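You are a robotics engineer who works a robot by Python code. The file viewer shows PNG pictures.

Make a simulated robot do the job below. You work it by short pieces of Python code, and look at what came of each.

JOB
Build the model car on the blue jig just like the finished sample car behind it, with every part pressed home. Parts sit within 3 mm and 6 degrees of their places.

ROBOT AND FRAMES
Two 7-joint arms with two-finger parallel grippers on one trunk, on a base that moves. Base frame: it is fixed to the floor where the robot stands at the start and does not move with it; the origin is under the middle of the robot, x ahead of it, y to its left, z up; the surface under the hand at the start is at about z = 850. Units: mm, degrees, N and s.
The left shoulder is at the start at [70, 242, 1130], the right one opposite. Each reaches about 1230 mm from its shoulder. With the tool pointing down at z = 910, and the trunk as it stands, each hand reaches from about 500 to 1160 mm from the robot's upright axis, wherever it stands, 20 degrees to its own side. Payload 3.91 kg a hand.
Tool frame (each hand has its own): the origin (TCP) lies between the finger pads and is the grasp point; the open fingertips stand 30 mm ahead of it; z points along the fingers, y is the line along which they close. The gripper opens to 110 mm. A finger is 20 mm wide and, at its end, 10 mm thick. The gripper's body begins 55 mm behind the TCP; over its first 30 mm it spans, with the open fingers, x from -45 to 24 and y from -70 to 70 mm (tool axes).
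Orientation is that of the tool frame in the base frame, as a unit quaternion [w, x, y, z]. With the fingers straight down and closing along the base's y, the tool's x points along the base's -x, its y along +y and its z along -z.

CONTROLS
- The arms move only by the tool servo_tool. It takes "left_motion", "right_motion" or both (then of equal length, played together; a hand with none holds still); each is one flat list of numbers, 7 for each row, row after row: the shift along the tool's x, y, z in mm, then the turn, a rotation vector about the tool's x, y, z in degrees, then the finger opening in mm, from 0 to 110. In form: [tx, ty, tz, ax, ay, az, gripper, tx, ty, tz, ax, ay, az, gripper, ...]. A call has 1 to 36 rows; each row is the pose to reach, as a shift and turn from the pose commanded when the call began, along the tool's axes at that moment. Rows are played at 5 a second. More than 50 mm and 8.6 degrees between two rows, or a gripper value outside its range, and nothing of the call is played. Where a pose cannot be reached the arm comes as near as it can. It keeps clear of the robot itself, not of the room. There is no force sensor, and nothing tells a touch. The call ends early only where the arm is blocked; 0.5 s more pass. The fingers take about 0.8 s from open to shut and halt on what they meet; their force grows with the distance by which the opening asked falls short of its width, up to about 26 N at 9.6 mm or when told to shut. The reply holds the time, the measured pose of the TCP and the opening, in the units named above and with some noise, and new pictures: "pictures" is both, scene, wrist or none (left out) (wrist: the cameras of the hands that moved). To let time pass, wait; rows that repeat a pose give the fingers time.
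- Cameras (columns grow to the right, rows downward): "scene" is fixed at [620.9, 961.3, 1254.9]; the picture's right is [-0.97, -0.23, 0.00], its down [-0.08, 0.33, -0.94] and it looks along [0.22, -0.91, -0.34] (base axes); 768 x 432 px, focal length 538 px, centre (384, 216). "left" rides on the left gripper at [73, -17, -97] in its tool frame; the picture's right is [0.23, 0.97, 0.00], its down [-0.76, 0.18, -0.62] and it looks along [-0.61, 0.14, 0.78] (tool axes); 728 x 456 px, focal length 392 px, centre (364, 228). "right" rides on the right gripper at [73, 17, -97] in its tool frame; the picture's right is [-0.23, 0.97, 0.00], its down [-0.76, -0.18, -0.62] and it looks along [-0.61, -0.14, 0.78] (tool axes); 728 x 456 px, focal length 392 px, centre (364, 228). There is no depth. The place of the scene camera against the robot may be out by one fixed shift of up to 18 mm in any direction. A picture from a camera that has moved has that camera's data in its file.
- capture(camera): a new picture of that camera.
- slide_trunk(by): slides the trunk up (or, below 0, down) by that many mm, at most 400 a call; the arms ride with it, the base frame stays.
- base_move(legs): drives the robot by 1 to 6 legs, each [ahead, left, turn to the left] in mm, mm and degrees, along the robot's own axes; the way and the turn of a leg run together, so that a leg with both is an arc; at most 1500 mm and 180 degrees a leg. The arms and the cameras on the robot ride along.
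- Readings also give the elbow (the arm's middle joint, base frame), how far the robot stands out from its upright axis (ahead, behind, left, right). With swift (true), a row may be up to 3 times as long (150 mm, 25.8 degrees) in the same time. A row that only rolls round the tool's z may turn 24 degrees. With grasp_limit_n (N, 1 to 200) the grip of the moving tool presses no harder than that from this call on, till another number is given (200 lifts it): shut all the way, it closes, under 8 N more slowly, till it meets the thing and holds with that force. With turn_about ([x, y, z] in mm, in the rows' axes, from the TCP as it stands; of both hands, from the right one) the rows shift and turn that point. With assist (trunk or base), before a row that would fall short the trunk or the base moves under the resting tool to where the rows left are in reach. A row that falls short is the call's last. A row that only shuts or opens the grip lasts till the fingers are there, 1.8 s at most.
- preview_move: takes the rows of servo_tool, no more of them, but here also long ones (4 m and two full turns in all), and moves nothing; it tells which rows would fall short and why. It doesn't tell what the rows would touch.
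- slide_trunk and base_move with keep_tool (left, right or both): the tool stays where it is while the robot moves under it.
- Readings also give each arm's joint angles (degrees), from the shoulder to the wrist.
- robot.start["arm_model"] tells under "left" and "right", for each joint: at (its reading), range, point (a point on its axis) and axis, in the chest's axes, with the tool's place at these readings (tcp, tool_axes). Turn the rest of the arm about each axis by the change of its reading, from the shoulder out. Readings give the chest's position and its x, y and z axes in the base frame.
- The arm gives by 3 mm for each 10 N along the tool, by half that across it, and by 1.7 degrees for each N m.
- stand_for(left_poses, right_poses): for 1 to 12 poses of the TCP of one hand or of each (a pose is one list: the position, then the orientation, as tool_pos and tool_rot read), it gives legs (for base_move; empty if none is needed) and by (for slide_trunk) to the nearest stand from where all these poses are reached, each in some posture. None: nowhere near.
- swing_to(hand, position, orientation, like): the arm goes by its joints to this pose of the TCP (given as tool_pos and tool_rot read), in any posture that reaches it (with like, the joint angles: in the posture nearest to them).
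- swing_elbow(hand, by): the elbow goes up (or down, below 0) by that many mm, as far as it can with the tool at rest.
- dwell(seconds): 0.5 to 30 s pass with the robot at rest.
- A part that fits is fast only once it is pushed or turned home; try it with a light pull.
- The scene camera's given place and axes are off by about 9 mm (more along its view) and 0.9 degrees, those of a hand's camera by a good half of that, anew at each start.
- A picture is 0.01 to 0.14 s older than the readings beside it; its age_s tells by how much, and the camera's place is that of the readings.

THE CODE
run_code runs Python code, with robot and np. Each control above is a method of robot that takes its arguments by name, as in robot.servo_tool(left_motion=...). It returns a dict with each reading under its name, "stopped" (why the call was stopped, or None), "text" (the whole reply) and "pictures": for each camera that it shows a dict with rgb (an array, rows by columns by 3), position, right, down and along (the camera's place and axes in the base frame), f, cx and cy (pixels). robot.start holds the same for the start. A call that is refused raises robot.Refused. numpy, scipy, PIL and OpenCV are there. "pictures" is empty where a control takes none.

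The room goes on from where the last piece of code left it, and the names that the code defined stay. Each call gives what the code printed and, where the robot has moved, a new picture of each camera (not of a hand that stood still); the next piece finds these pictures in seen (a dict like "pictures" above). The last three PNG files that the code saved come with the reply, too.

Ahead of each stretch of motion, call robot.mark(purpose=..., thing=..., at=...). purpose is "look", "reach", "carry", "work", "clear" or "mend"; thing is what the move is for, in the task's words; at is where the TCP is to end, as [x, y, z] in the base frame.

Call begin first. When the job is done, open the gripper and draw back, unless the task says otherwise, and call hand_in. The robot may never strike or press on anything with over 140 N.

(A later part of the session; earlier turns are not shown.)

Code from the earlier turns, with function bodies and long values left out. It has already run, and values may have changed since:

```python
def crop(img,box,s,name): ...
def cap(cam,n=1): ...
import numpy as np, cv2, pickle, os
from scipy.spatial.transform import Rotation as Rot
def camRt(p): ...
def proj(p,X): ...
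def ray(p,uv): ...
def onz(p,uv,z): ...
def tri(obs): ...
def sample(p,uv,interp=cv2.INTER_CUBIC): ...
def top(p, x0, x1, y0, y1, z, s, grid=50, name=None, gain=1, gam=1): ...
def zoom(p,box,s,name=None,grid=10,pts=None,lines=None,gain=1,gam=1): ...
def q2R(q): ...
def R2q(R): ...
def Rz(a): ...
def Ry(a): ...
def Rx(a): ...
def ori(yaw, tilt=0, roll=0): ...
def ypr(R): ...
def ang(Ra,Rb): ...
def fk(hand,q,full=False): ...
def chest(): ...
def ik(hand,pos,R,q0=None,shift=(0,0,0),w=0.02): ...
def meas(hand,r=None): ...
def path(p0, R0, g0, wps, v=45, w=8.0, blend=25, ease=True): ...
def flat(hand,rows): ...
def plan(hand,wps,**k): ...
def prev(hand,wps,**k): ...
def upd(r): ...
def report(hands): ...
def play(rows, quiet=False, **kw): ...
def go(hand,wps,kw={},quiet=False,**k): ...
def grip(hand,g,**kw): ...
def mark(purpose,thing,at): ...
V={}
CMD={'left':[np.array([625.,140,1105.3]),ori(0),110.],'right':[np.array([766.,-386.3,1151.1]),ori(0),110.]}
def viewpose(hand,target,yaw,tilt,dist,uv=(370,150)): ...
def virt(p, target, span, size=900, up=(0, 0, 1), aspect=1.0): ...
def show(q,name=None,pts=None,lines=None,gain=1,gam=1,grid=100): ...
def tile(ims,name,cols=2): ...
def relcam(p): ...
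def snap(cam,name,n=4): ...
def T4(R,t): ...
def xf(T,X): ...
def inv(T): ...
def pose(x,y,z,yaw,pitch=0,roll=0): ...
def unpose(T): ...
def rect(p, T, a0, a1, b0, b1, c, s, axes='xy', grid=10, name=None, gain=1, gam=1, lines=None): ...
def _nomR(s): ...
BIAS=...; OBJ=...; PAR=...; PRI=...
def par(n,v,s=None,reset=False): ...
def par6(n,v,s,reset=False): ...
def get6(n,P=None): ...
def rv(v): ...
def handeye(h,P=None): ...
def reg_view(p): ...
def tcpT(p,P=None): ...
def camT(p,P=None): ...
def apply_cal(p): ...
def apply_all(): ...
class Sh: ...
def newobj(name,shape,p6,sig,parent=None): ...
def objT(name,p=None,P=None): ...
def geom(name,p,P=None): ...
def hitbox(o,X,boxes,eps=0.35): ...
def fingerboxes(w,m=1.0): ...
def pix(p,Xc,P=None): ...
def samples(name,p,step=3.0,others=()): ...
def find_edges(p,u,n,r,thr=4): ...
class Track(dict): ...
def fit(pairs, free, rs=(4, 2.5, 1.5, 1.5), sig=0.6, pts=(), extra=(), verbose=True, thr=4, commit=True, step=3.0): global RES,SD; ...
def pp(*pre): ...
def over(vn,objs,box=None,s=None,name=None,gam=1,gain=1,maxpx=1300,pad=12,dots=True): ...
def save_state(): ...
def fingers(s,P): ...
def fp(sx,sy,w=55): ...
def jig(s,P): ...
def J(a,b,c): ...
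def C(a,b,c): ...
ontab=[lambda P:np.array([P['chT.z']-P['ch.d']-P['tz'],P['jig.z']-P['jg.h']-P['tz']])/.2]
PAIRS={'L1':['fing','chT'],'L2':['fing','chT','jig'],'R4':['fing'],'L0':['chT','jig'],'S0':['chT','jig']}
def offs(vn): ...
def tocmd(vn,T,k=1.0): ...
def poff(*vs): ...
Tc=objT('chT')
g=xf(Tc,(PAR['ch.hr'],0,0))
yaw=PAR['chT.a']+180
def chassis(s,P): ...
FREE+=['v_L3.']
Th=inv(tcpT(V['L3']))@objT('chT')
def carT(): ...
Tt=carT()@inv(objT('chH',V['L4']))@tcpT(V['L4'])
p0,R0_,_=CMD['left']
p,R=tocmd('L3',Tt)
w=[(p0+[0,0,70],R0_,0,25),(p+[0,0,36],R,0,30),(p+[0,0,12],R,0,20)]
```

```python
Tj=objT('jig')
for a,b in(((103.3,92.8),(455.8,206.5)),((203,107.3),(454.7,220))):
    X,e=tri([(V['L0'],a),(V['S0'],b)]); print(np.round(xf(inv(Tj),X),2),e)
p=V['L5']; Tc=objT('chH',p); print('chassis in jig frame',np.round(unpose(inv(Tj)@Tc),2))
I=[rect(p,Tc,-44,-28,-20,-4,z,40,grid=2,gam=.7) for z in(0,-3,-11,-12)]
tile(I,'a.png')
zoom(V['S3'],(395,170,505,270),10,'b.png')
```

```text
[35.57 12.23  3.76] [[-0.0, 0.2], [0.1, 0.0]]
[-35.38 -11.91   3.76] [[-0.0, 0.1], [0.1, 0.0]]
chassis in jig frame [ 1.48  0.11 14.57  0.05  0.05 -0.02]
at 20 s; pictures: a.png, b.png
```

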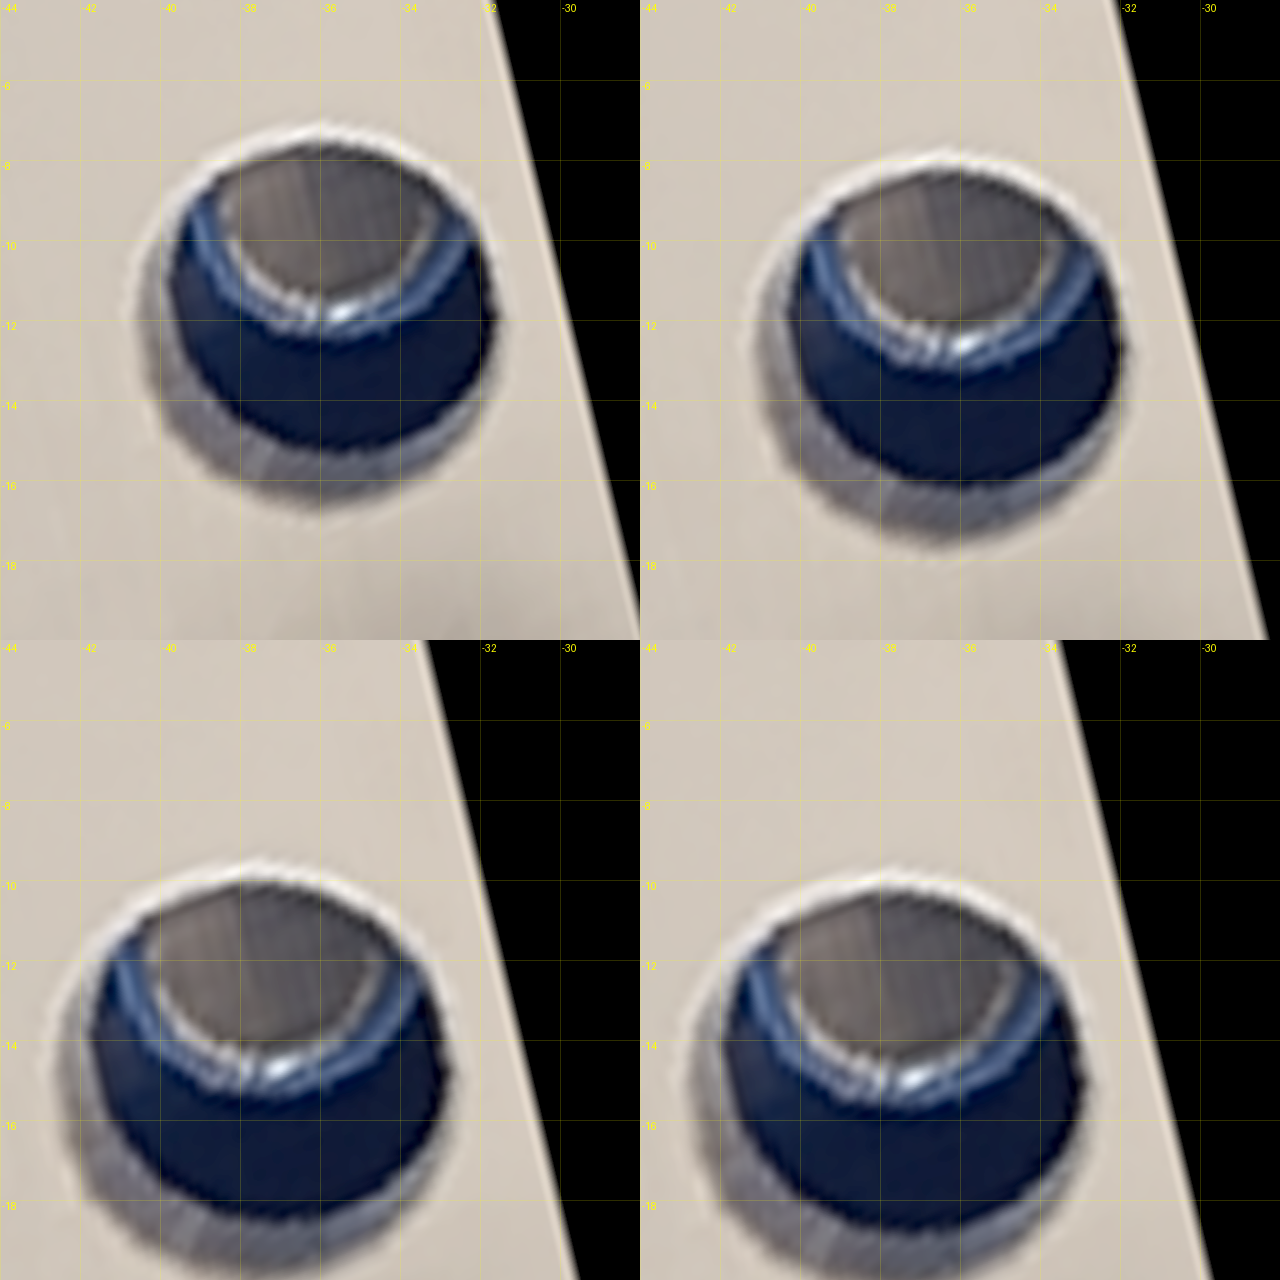

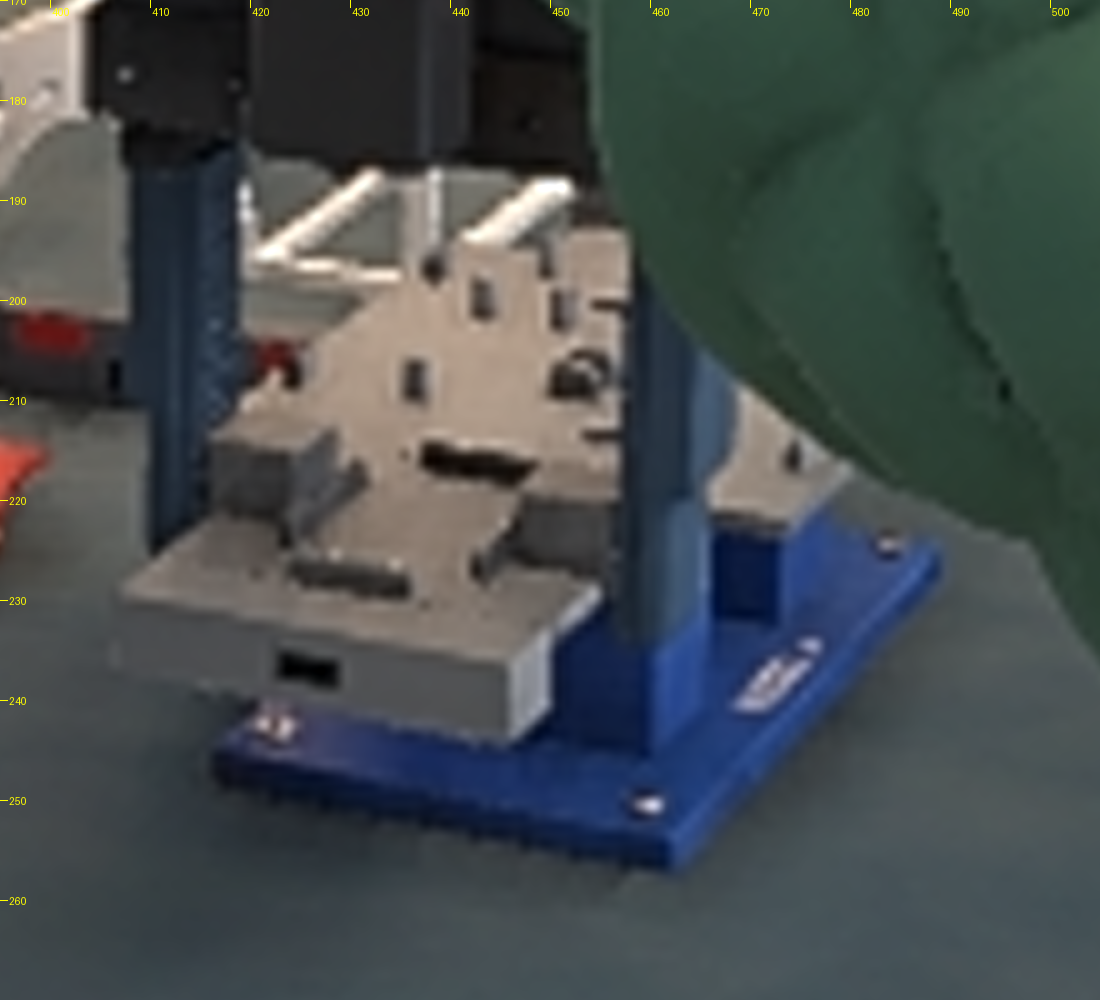

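```python
Rj=objT('jig')[:3,:3]
p0,R0_,_=CMD['left']; d=Rj@np.array([-1.4,0.5,0])
mark('work','chassis',p0+d+[0,0,-11.6])
play({'left':[(p0+d+[0,0,-z],R0_,0) for z in(3,6,9,11.5,13)]})
snap('left','L6',4); snap('scene','S4',4)
fit({'L6':['chH']},['chH.']); pp('chH.')
p=V['L6']; Tc=objT('chH',p); print('chassis in jig frame',np.round(unpose(inv(objT('jig'))@Tc),2))
tile([rect(p,Tc,-44,-28,-20,-4,0,40,grid=2,gam=.7),zoom(V['S4'],(400,180,500,265),7)],'a.png')
```

```text
left at [722.   79.7 922.4] ypr [76.03 -0.34  0.12] w 76.0 | meas-cmd [-0.33  0.75  3.99] [-0.09  0.07  0.17] q [84.5, 37.8, -84.6, 109.7, -93.7, 92.8, -32.3]
L6/chH 283/287 0.18
chH. x=94.60(0.04) y=0.39(0.07) z=21.03(0.11) a=0.12(0.04) b=-0.31(0.05) c=-179.90(0.08)
chassis in jig frame [-0.72  0.13  4.9   0.11 -0.08  0.02]
at 21 s; pictures: scene, left, a.png
```

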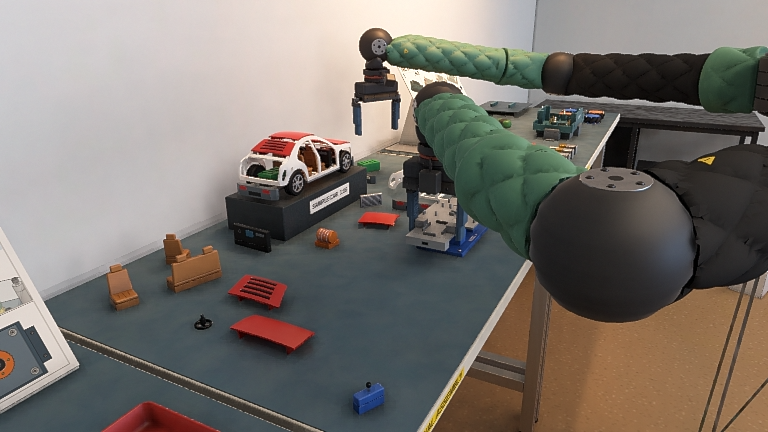

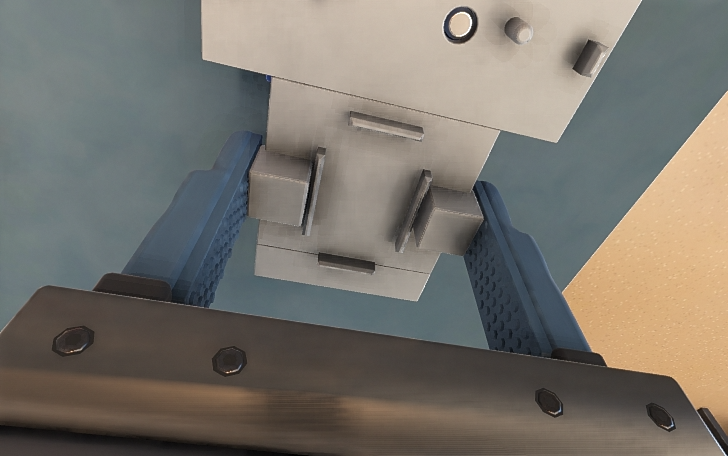

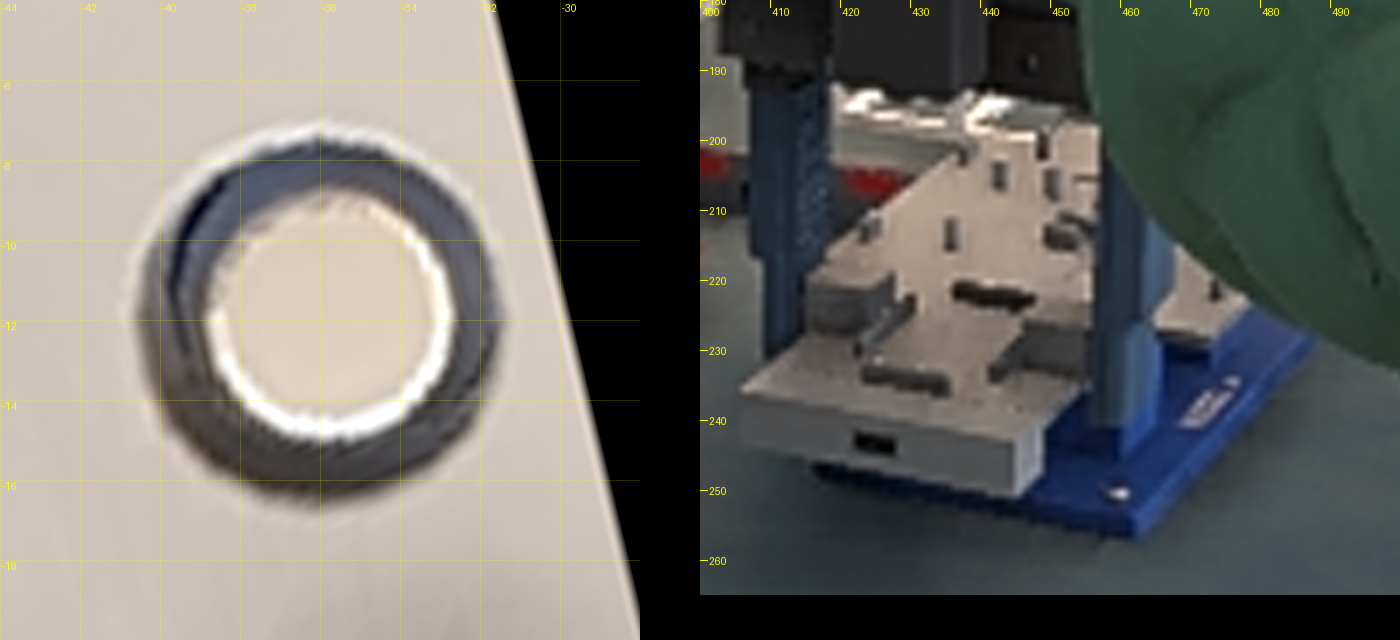

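```python
msk=[[(455,170),(456,200),(462,208),(475,220),(495,234),(520,260),(520,170)],[(405,170),(419.5,170),(419.5,216),(416,232),(405,232)],[(455.5,190),(467,190),(467,243),(455.5,243)],[(405,170),(460,170),(460,195),(405,195)]]
newobj('car',chassis,[0,0,3,0,0,0],[.5,.01,8,1,.01,.01],'jig')
for vn,z in(('S3',14.5),('S4',4)):
    V[vn]['mask']=msk; par6('car',[0,0,z,0,0,0],[.01,3,8,1,.01,.01],reset=True)
    if vn=='S3': par('car.x',1.4,.01,True)
    fit({vn:['car']},['car.'],rs=(2,1.5,1),step=1.5); pp('car.')
over('S4',['car','jig'],name='a.png',maxpx=1200)
p=V['L6']; print(p['mean'][0]-p['cmd'][0], V['L5']['mean'][0]-V['L5']['cmd'][0])
```

```text
S3/car 105/108 0.13
car. x=1.40(0.01) y=0.18(0.39) z=15.81(0.16) a=-0.02(0.24) b=0.00(0.01) c=-0.00(0.01)
S4/car 128/135 0.14
car. x=-0.00(0.01) y=1.29(0.37) z=4.49(0.14) a=0.38(0.22) b=-0.00(0.01) c=0.00(0.01)
[-0.75508054  0.62561438  3.00864598] [-0.84124405 -0.75194167 -0.14652309]
at 21 s; pictures: a.png
```

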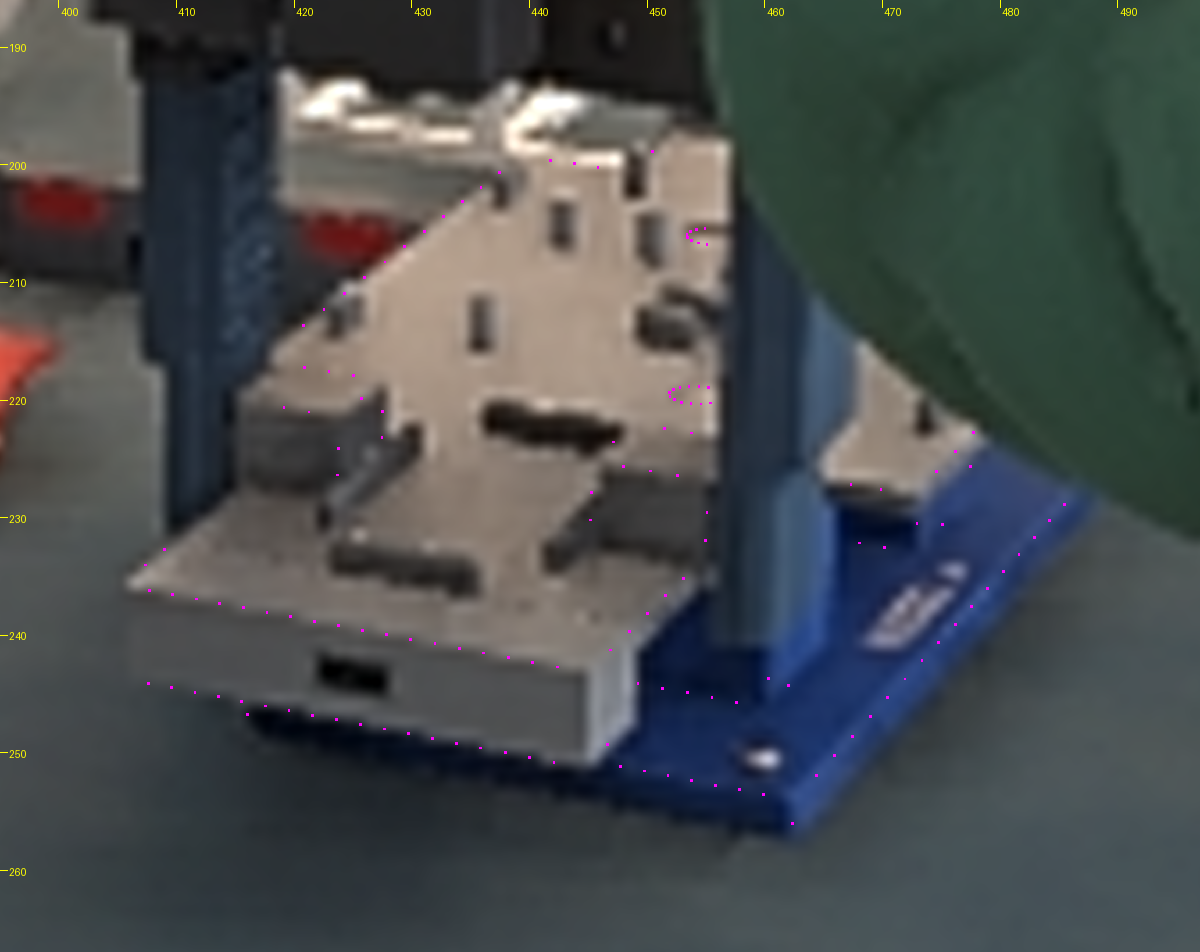

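```python
p0,R0_,_=CMD['left']
mark('work','chassis',p0+[0,0,4.2])
play({'left':[(p0+[0,0,4.2],R0_,0)]})
snap('left','L7',4); snap('scene','S5',4)
fit({'L7':['chH']},['chH.']); pp('chH.')
V['S5']['mask']=msk; fit({'S5':['car']},['car.'],rs=(2,1.5,1),step=1.5); pp('car.')
p=V['L7']; Tc=objT('chH',p); print(p['mean'][0]-p['cmd'][0])
tile([rect(p,Tc,-44,-28,-20,-4,0,40,grid=2,gam=.7),zoom(V['S5'],(400,180,500,265),7)],'a.png')
```

```text
left at [721.8  79.5 922.1] ypr [76.1  -0.34  0.12] w 75.9 | meas-cmd [-0.53  0.55 -0.51] [-0.09  0.07  0.25] q [84.6, 37.8, -84.6, 109.8, -93.7, 92.8, -32.1]
L7/chH 280/286 0.18
chH. x=94.58(0.04) y=0.37(0.07) z=21.20(0.10) a=0.11(0.04) b=-0.40(0.05) c=-179.93(0.08)
S5/car 125/132 0.15
car. x=-0.00(0.01) y=0.19(0.36) z=4.42(0.14) a=0.14(0.22) b=0.00(0.01) c=0.00(0.01)
[-0.97141905  0.413046   -1.51291777]
at 21 s; pictures: scene, a.png
```

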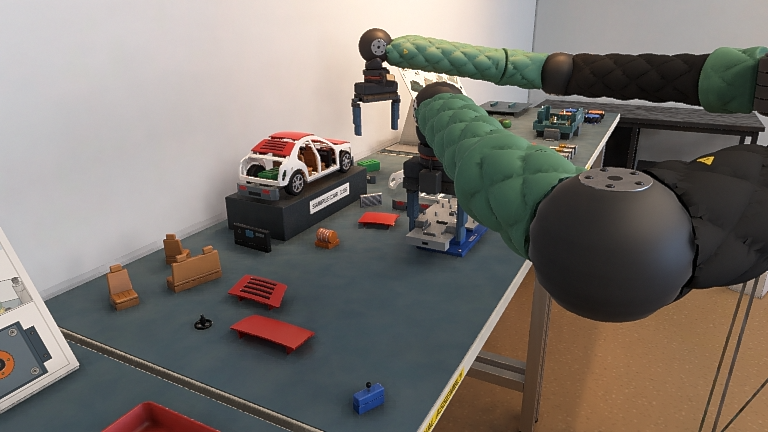

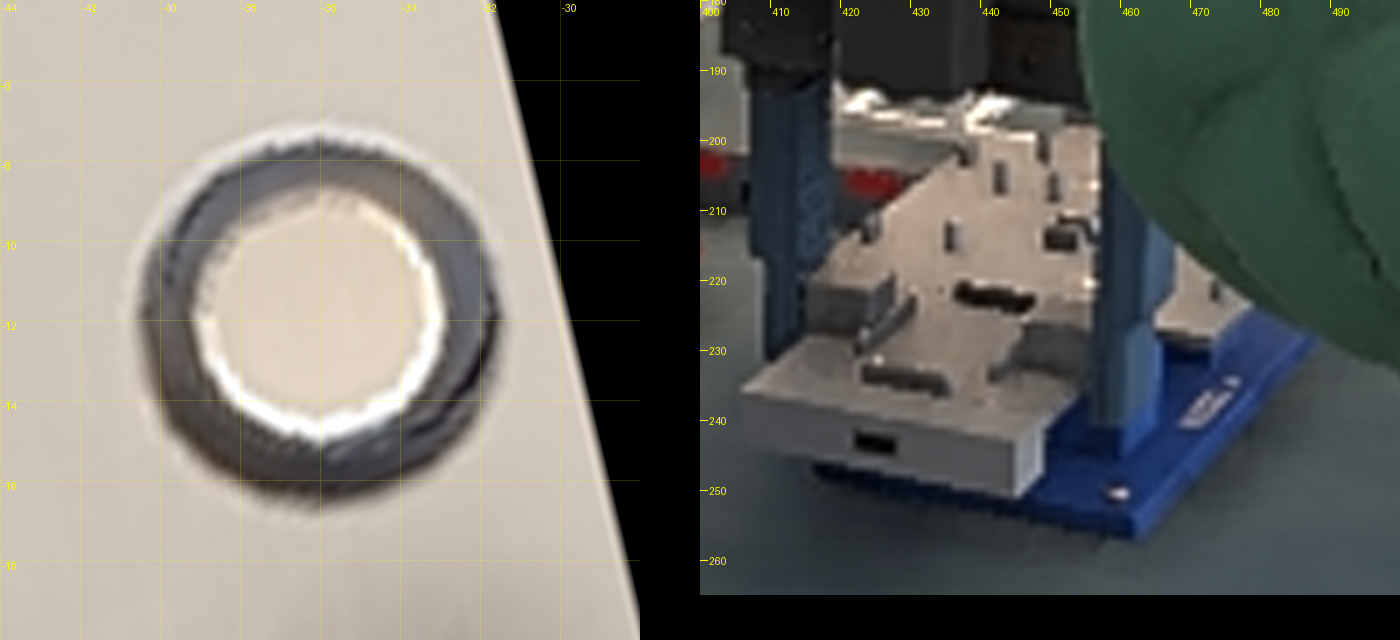

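```python
PAR['ch.t']=4; PRI['ch.t']=(4,.01); save_state()
Ttab=pose(0,0,849,0)
for vn in('R0','R1','R2','R3','R4'): V[vn]['mask']=[]
tile([rect(V['R4'],Ttab,920,1040,-510,-390,22,5),rect(V['R3'],Ttab,920,1040,-510,-390,22,5),rect(V['R0'],Ttab,920,1040,-510,-390,22,5),rect(V['R4'],Ttab,920,1040,-510,-390,0,5)],'a.png')
tile([rect(V['L0'],Ttab,880,980,20,120,7,6),rect(V['R1'],Ttab,880,980,20,120,7,6),rect(V['S0'],Ttab,880,980,20,120,7,6),rect(V['S0'],Ttab,880,980,20,120,0,6)],'b.png')
tile([rect(V[v],Ttab,900,1180,-280,120,65,1.7,grid=50,gam=.6) for v in('S0','R1','R2','R0')],'c.png')
```

```text
at 21 s; pictures: a.png, b.png, c.png
```

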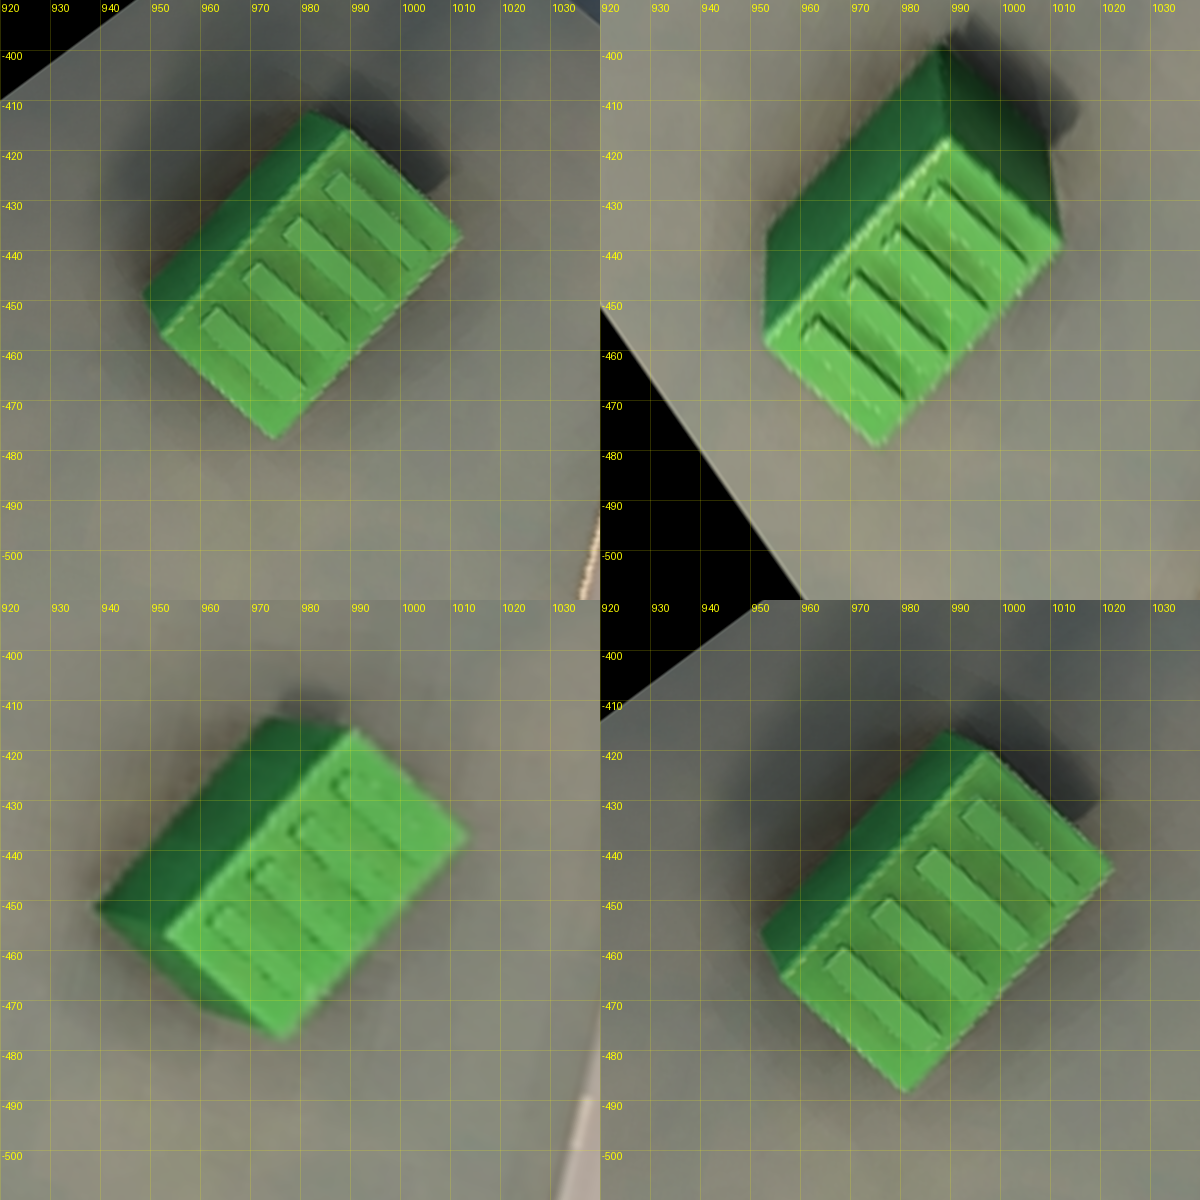

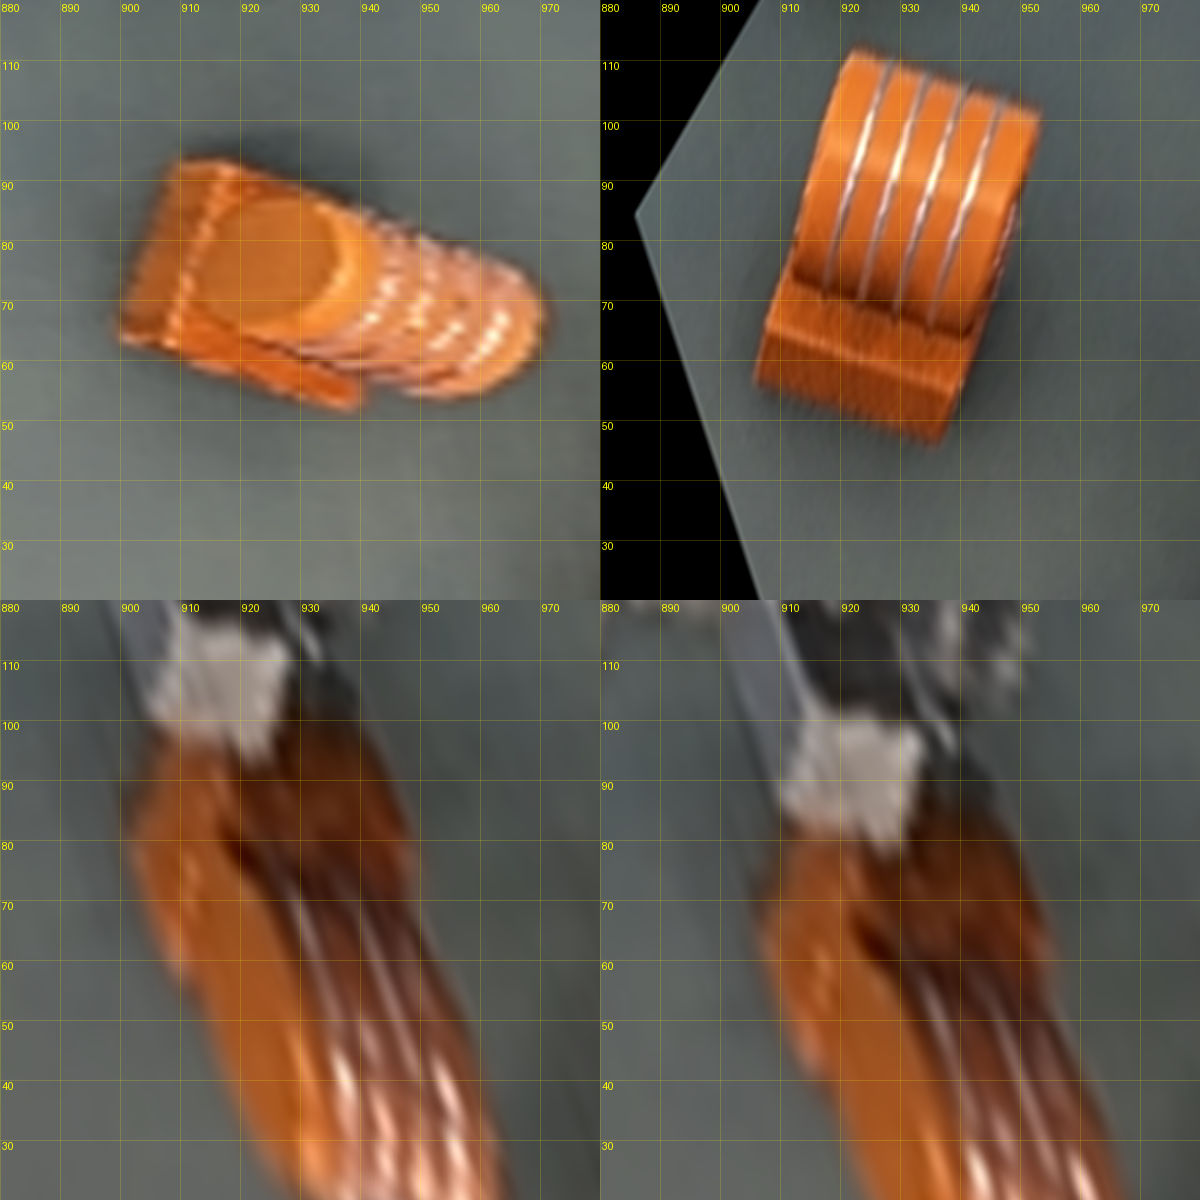

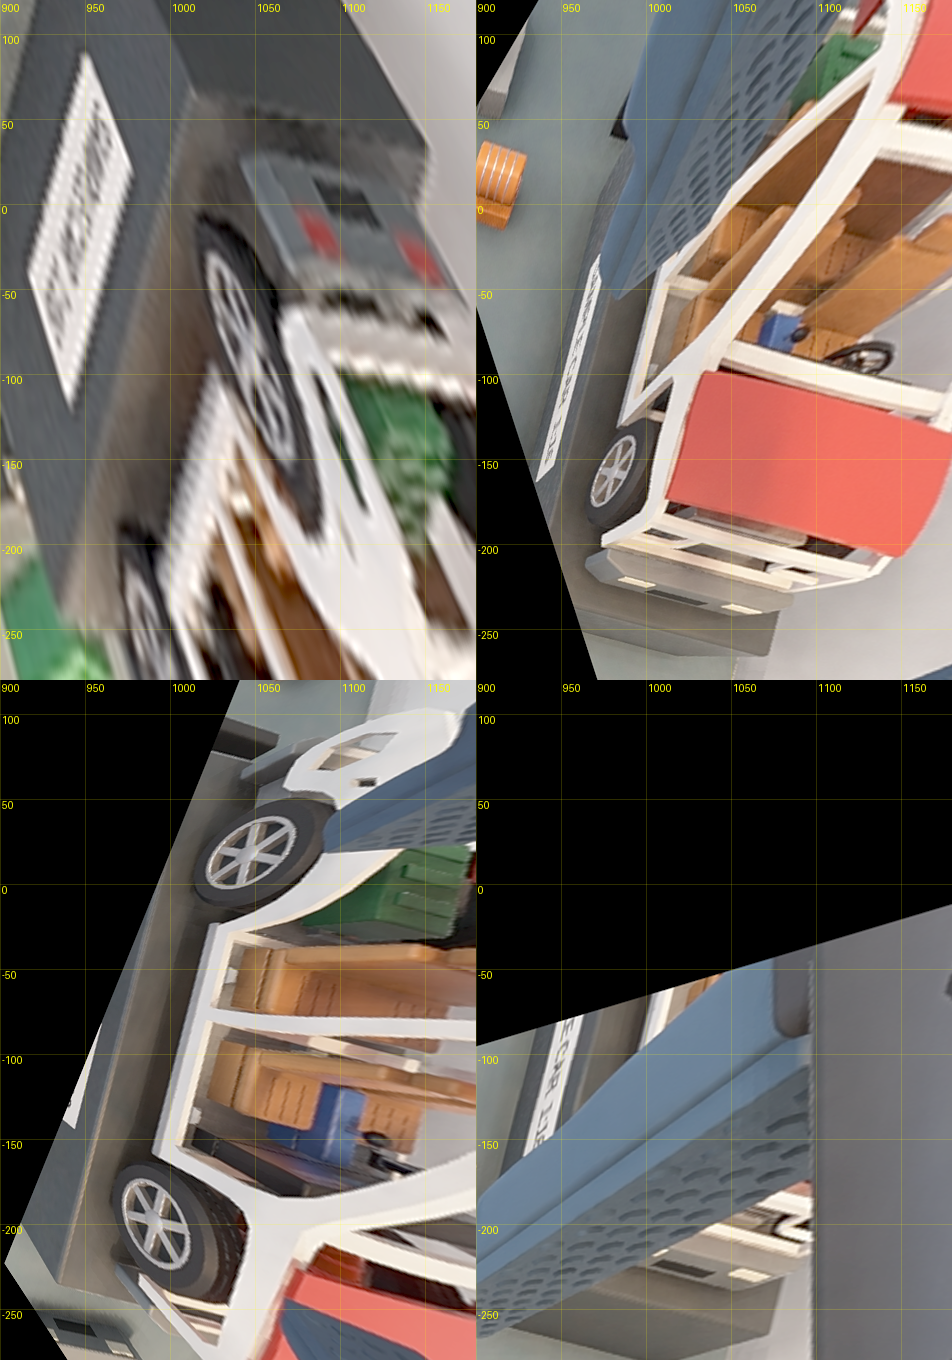

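```python
for k,v in dict(l=27,w=15,h=22).items(): par('bt.'+k,v,2)
def battery(s,P): s.box(-P['bt.l'],P['bt.l'],-P['bt.w'],P['bt.w'],0,P['bt.h'])
newobj('btT',battery,[981.5,-446.5,849,48,0,0],[20,20,10,5,.01,.01])
for k,v in dict(l=16,w=15.5,h=7,r=12.5,zc=18,cl=15.5).items(): par('mo.'+k,v,2)
def motor(s,P):
    g=lambda k:P['mo.'+k]
    s.box(-g('l'),g('l'),-g('w'),g('w'),0,g('h')); s.cyl((-g('cl'),0,g('zc')),0,g('r'),2*g('cl'))
    q=g('r')*.72; s.box(-g('cl'),g('cl'),-q,q,0,g('zc')+q,e=''); s.box(-g('cl'),g('cl'),-g('r')*.95,g('r')*.95,g('zc')-4,g('zc')+4,e='');s.box(-g('cl'),g('cl'),-4,4,g('zc'),g('zc')+g('r')*.95,e='')
newobj('moT',motor,[927.5,73,849,-17,0,0],[20,20,10,5,.01,.01])
for k,v in dict(l=163,w=70,h=60,ll=70,z0=17,z1=43).items(): par('pd.'+k,v,5)
def pedestal(s,P):
    g=lambda k:P['pd.'+k]
    s.box(-g('l'),g('l'),-g('w'),g('w'),0,g('h'))
    s.poly([(-g('ll'),-g('w')-.3,g('z0')),(g('ll'),-g('w')-.3,g('z0')),(g('ll'),-g('w')-.3,g('z1')),(-g('ll'),-g('w')-.3,g('z1'))])
newobj('ped',pedestal,[1041,-96,849,-104,0,0],[20,20,10,5,.01,.01])
tile([over(v,['ped'],box=b,s=s,gam=.6) for v,b,s in(('S0',(215,150,385,250),4.2),('R1',(220,0,620,160),1.8),('R2',(30,0,680,130),1.1),('R0',(490,130,728,300),3))],'a.png')
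tile([over(v,['moT'],maxpx=600) for v in('S0','R1','L0','S3')],'b.png')
```

```text
at 21 s; pictures: a.png, b.png
```

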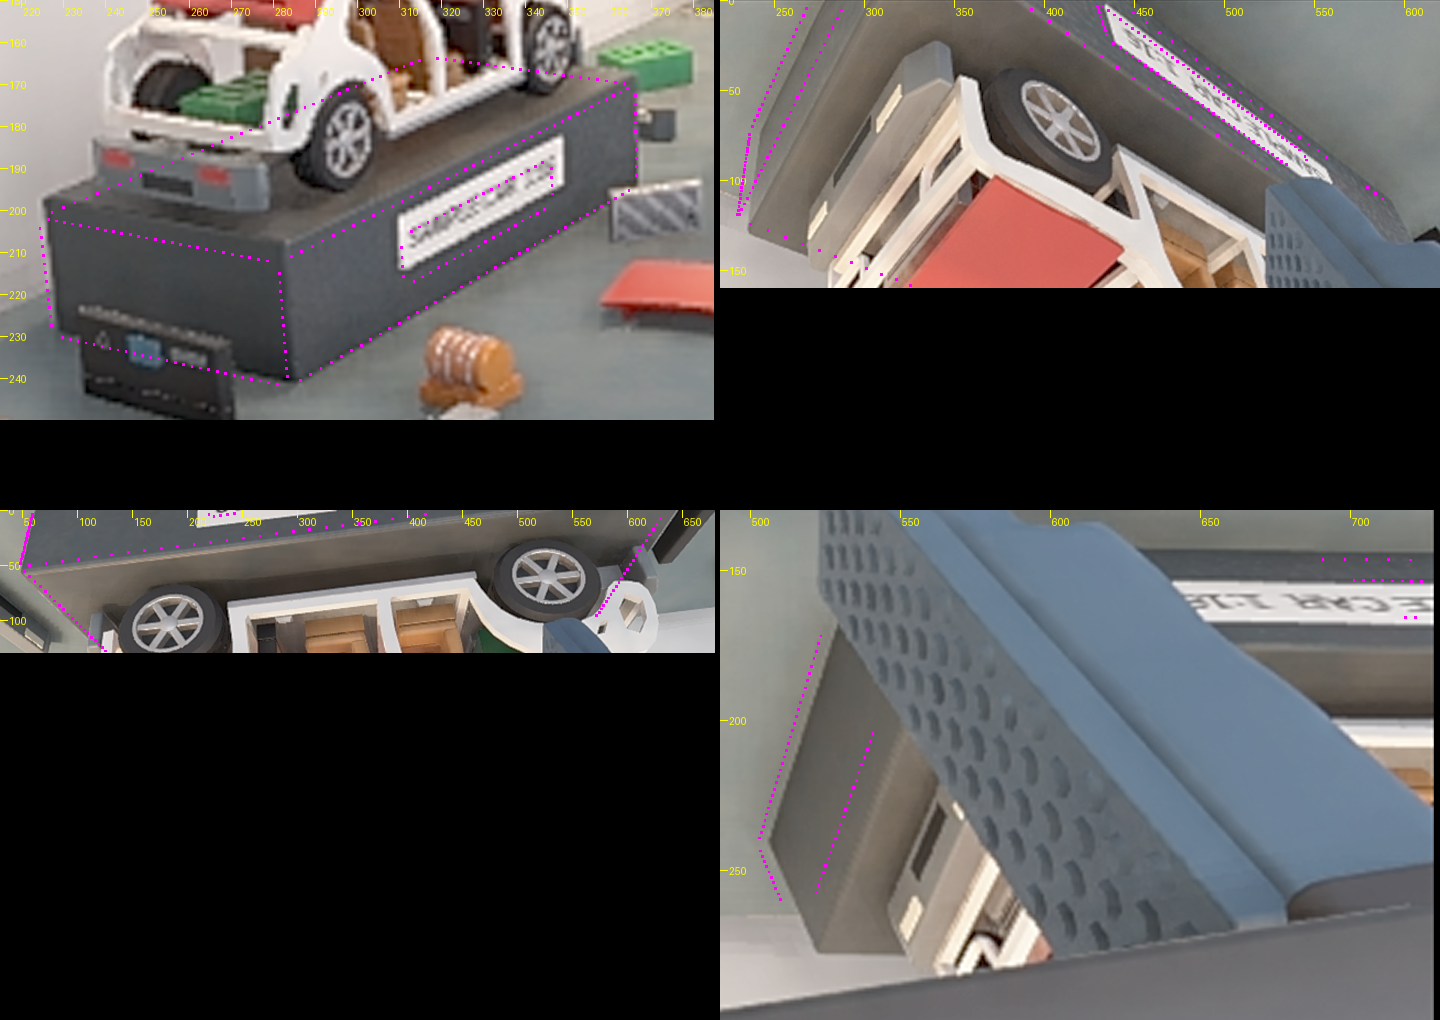

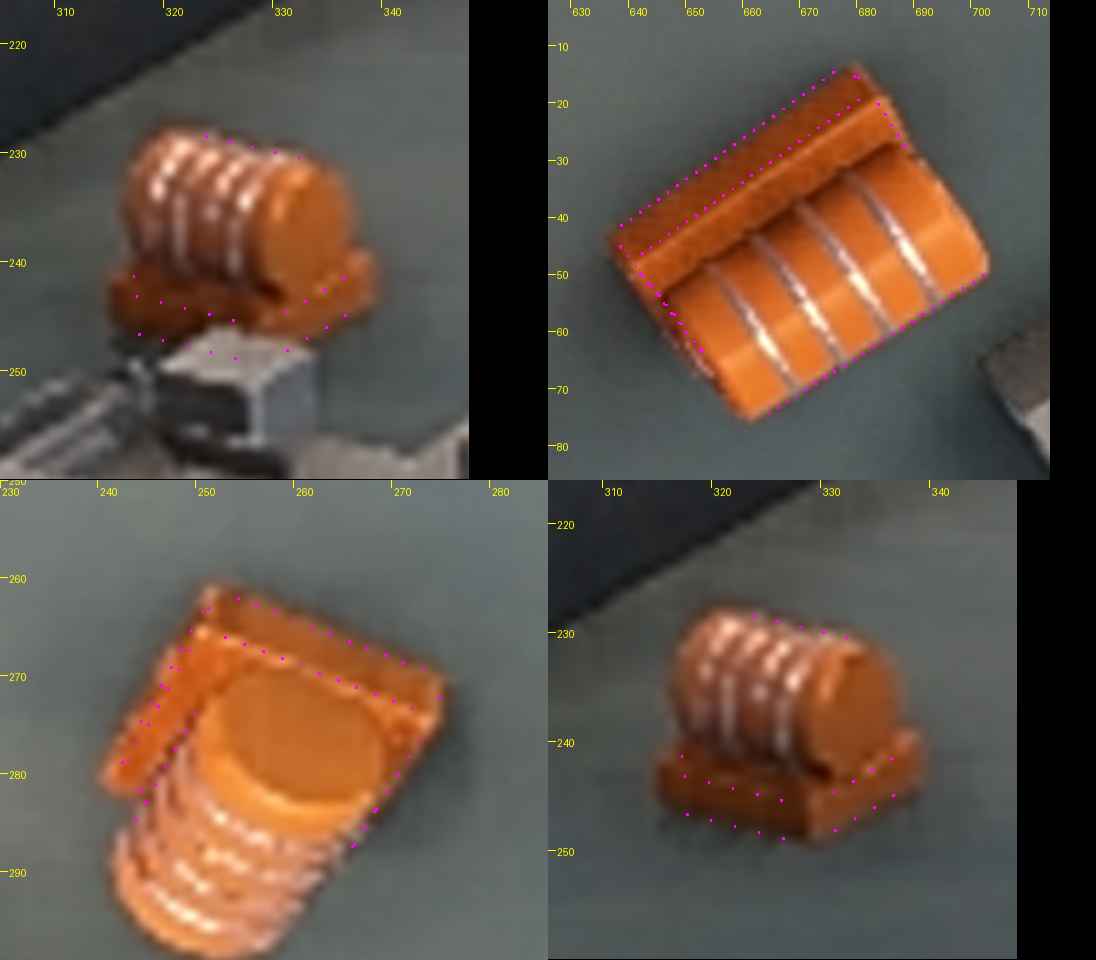

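```python
def E(pre,a,b,c):
    def f(P):
        e={k[len(pre):]:P[k] for k in P.keys() if k.startswith(pre)}; return [eval(str(x),{},e) for x in(a,b,c)]
    return f
def pedestal(s,P):
    g=lambda k:P['pd.'+k]
    s.box(-g('l'),g('l'),-g('w'),g('w'),0,g('h'))
    s.poly([(-g('ll'),-g('w')-.3,g('z0')),(g('ll'),-g('w')-.3,g('z0')),(g('ll'),-g('w')-.3,g('z1')),(-g('ll'),-g('w')-.3,g('z1'))])
    s.box(-150,150,-62,62,g('h')+2,g('h')+110,e='')
OBJ['ped']['shape']=pedestal
PP=[(v,'ped',E('pd.',*a),b,.8) for v,a,b in[('S0',('-l','-w','h'),(283,207.3)),('S0',('-l','-w',0),(285,241)),('S0',('-l','w','h'),(225.3,196.8)),('S0',('l','-w','h'),(366.3,167.3)),('S0',('-ll','-w','z1'),(309.8,201.3)),('S0',('-ll','-w','z0'),(310.3,214.3)),('S0',('ll','-w','z1'),(349.3,182)),('S0',('ll','-w','z0'),(349.3,194)),
('R1',('l','w','h'),(235.5,128.5)),('R1',('l','w',0),(242,73)),('R1',('ll','-w','z0'),(434,2.5)),('R1',('ll','-w','z1'),(439,24)),('R2',('l','-w','h'),(49.5,57)),('R2',('ll','-w','z1'),(209,15.5)),('R0',('l','w',0),(506,240)),('R0',('l','w','h'),(522.5,277.5))]]
ontab=[lambda P:np.array([P['chT.z']-P['ch.d']-P['tz'],P['jig.z']-P['jg.h']-P['tz'],P['ped.z']-P['tz'],P['btT.z']-P['tz'],P['moT.z']-P['tz']])/.2]
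fit({},['pd.','ped.'],rs=(1,),pts=PP,extra=ontab)
V['S0']['mask']=[[(230,220),(273,220),(273,256),(230,256)],[(358,192),(384,192),(384,210),(358,210)]]
V['S3']['mask']=[]
PAIRS.update({'R0':['btT','ped'],'R1':['ped','moT'],'R2':['ped'],'R3':['btT'],'R4':['fing','btT'],'L0':['chT','jig','moT'],'S0':['chT','jig','ped','btT'],'S3':['moT']})
FREE+=['v_R0.','v_R1.','v_R2.','v_R3.','v_R4.','pd.','ped.','bt.','btT.','mo.','moT.']
fit(PAIRS,FREE,rs=(3,2,1.5,1.5),extra=ontab)
pp('he_left.','he_right.','he_scene.','fg.','pd.','ped.','bt.','btT.','mo.','moT.','ch.','jig.','tz'); poff('R0','R1','R2','R3','R4','L0','L1','L2','L3')
```

```text
pts [[-0.0, 0.3], [0.6, 0.6], [0.2, -0.1], [0.4, 0.1], [-0.2, 0.8], [0.0, -0.0], [-1.0, 0.8], [-0.7, -0.1], [-0.2, 1.1], [1.0, -0.5], [-1.9, -0.0], [-0.4, 0.1], [-1.0, -1.3], [1.9, 0.3], [0.4, -0.1], [0.3, 0.3]]
L1/fing 203/203 0.21 | L1/chT 414/416 0.19 | L2/fing 199/200 0.19 | L2/chT 253/253 0.12 | L2/jig 37/39 0.06 | R4/fing 209/210 0.13 | R4/btT 130/131 0.20 | L0/chT 240/243 0.14 | L0/jig 306/306 0.21 | L0/moT 39/39 0.17 | S0/chT 171/172 0.11 | S0/jig 113/114 0.18 | S0/ped 137/137 0.25 | S0/btT 12/12 0.26 | L3/fing 182/184 0.22 | L3/chT 327/327 0.21 | L3/jig 7/9 0.19 | R0/btT 64/64 0.08 | R0/ped 56/56 0.09 | R1/ped 183/184 0.12 | R1/moT 70/70 0.16 | R2/ped 71/71 0.10 | R3/btT 101/104 0.09 | S3/moT 19/19 0.11
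he_left. x=2.98(0.23) y=-1.16(0.17) z=1.76(0.51) a=0.03(0.04) b=-0.41(0.06) c=-0.06(0.06)
he_right. x=-6.71(0.21) y=1.08(0.23) z=5.93(0.51) a=0.27(0.06) b=-0.04(0.07) c=0.33(0.07)
he_scene. x=-10.92(1.28) y=-11.16(1.49) z=-3.12(1.37) a=0.40(0.06) b=-0.13(0.06) c=-0.05(0.08)
fg. dw=0.52(0.13) x=9.76(0.05) z=29.86(0.46) x2=9.74(0.05) bx=23.09(1.35) bz=-55.48(1.11)
pd. l=159.20(0.34) w=70.74(0.22) h=68.29(0.29) ll=75.37(0.31) z0=25.75(0.32) z1=53.53(0.29)
ped. x=1038.14(0.52) y=-95.22(0.45) z=849.62(0.66) a=-104.37(0.09) b=0.00(0.01) c=-0.00(0.01)
bt. l=27.98(0.09) w=15.93(0.07) h=22.14(0.21)
btT. x=981.88(0.54) y=-446.72(0.50) z=849.52(0.67) a=47.72(0.18) b=-0.00(0.01) c=-0.00(0.01)
mo. l=17.14(0.11) w=16.05(0.22) h=7.32(0.22) r=11.75(0.32) zc=17.66(0.49) cl=15.52(2.00)
moT. x=927.74(0.46) y=72.32(0.44) z=849.36(0.66) a=-18.45(0.46) b=0.00(0.01) c=-0.00(0.01)
ch. mx=60.97(0.12) my=55.58(0.11) ny=36.02(0.07) xr=-145.19(0.27) xf=126.83(0.27) t=4.00(0.01) el=18.00(3.00) d=14.23(0.36) hr=-94.55(0.18) hf=89.51(0.20) hs=8.51(0.03) hh=14.19(0.09) ho=37.88(0.08) hi=20.09(0.05) ox=35.63(0.10) oy=11.67(0.07) orr=3.98(0.04)
jig. x=698.04(0.37) y=-12.99(0.45) z=896.25(0.63) a=-104.22(0.10) b=-0.00(0.01) c=0.00(0.01)
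tz =849.50(0.65)
R0 true-cmd [-0.9  -0.63  0.2 ] [ 0.05  0.08 -0.01]
R1 true-cmd [-1.73  0.23  1.35] [-0.26 -0.06  0.14]
R2 true-cmd [-2.14 -1.08  0.95] [-0.06 -0.08 -0.19]
R3 true-cmd [-1.51  0.9   0.3 ] [0.1  0.11 0.1 ]
R4 true-cmd [-1.44  0.42  0.55] [-0.02  0.01  0.15]
L0 true-cmd [-0.13 -0.71 -0.45] [-0.07  0.15  0.02]
L1 true-cmd [-0.52  0.2   0.13] [ 0.15  0.03 -0.16]
L2 true-cmd [-0.41  0.62  0.46] [0.18 0.22 0.02]
L3 true-cmd [-0.18  0.94  0.27] [ 0.02 -0.06  0.05]
at 21 s; pictures: none, as the robot has not moved
```

```python
par6('car',[0,0,4,0,0,0],[.2,.2,.3,.1,.05,.05],reset=True)
BIAS['right']=np.array([-1.5,0.2,0.6]); BIAS['left']=np.array([-0.4,0.4,0.1])
p0,R0_,_=CMD['left']
mark('clear','chassis',p0+[0,0,60])
play({'left':[(p0+[0,0,-2],R0_,92)]},quiet=True)
m=get6('moT'); Rm=ori(m[3]+90)
w=[(p0+[0,0,62],R0_,92,30),((m[0],m[1],940),Rm,56)]
print(prev('left',w))
mark('reach','motor',(m[0],m[1],888))
go('left',w,blend=30)
snap('left','L8',5); snap('scene','S6',5)
fit({'L8':['moT','ped']},['v_L8.'],rs=(4,2,1.5)); poff('L8')
over('L8',['moT'],name='a.png',maxpx=1000,pad=25)
over('S6',['car','jig'],name='b.png',maxpx=1100)
```

```text
(8, 'every row is in reach')
left at [926.8  75.4 939.4] ypr [71.77  0.08  0.51] w 55.7 | meas-cmd [-0.94  3.08 -0.6 ] [0.24 0.45 0.22] q [87.9, 25.5, -85.3, 77.0, -93.1, 93.2, -57.0]
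L8/moT 135/139 0.34 | L8/ped 37/37 0.12
L8 true-cmd [-0.39  1.63 -0.94] [0.23 0.26 0.04]
at 24 s; pictures: scene, left, a.png, b.png
```

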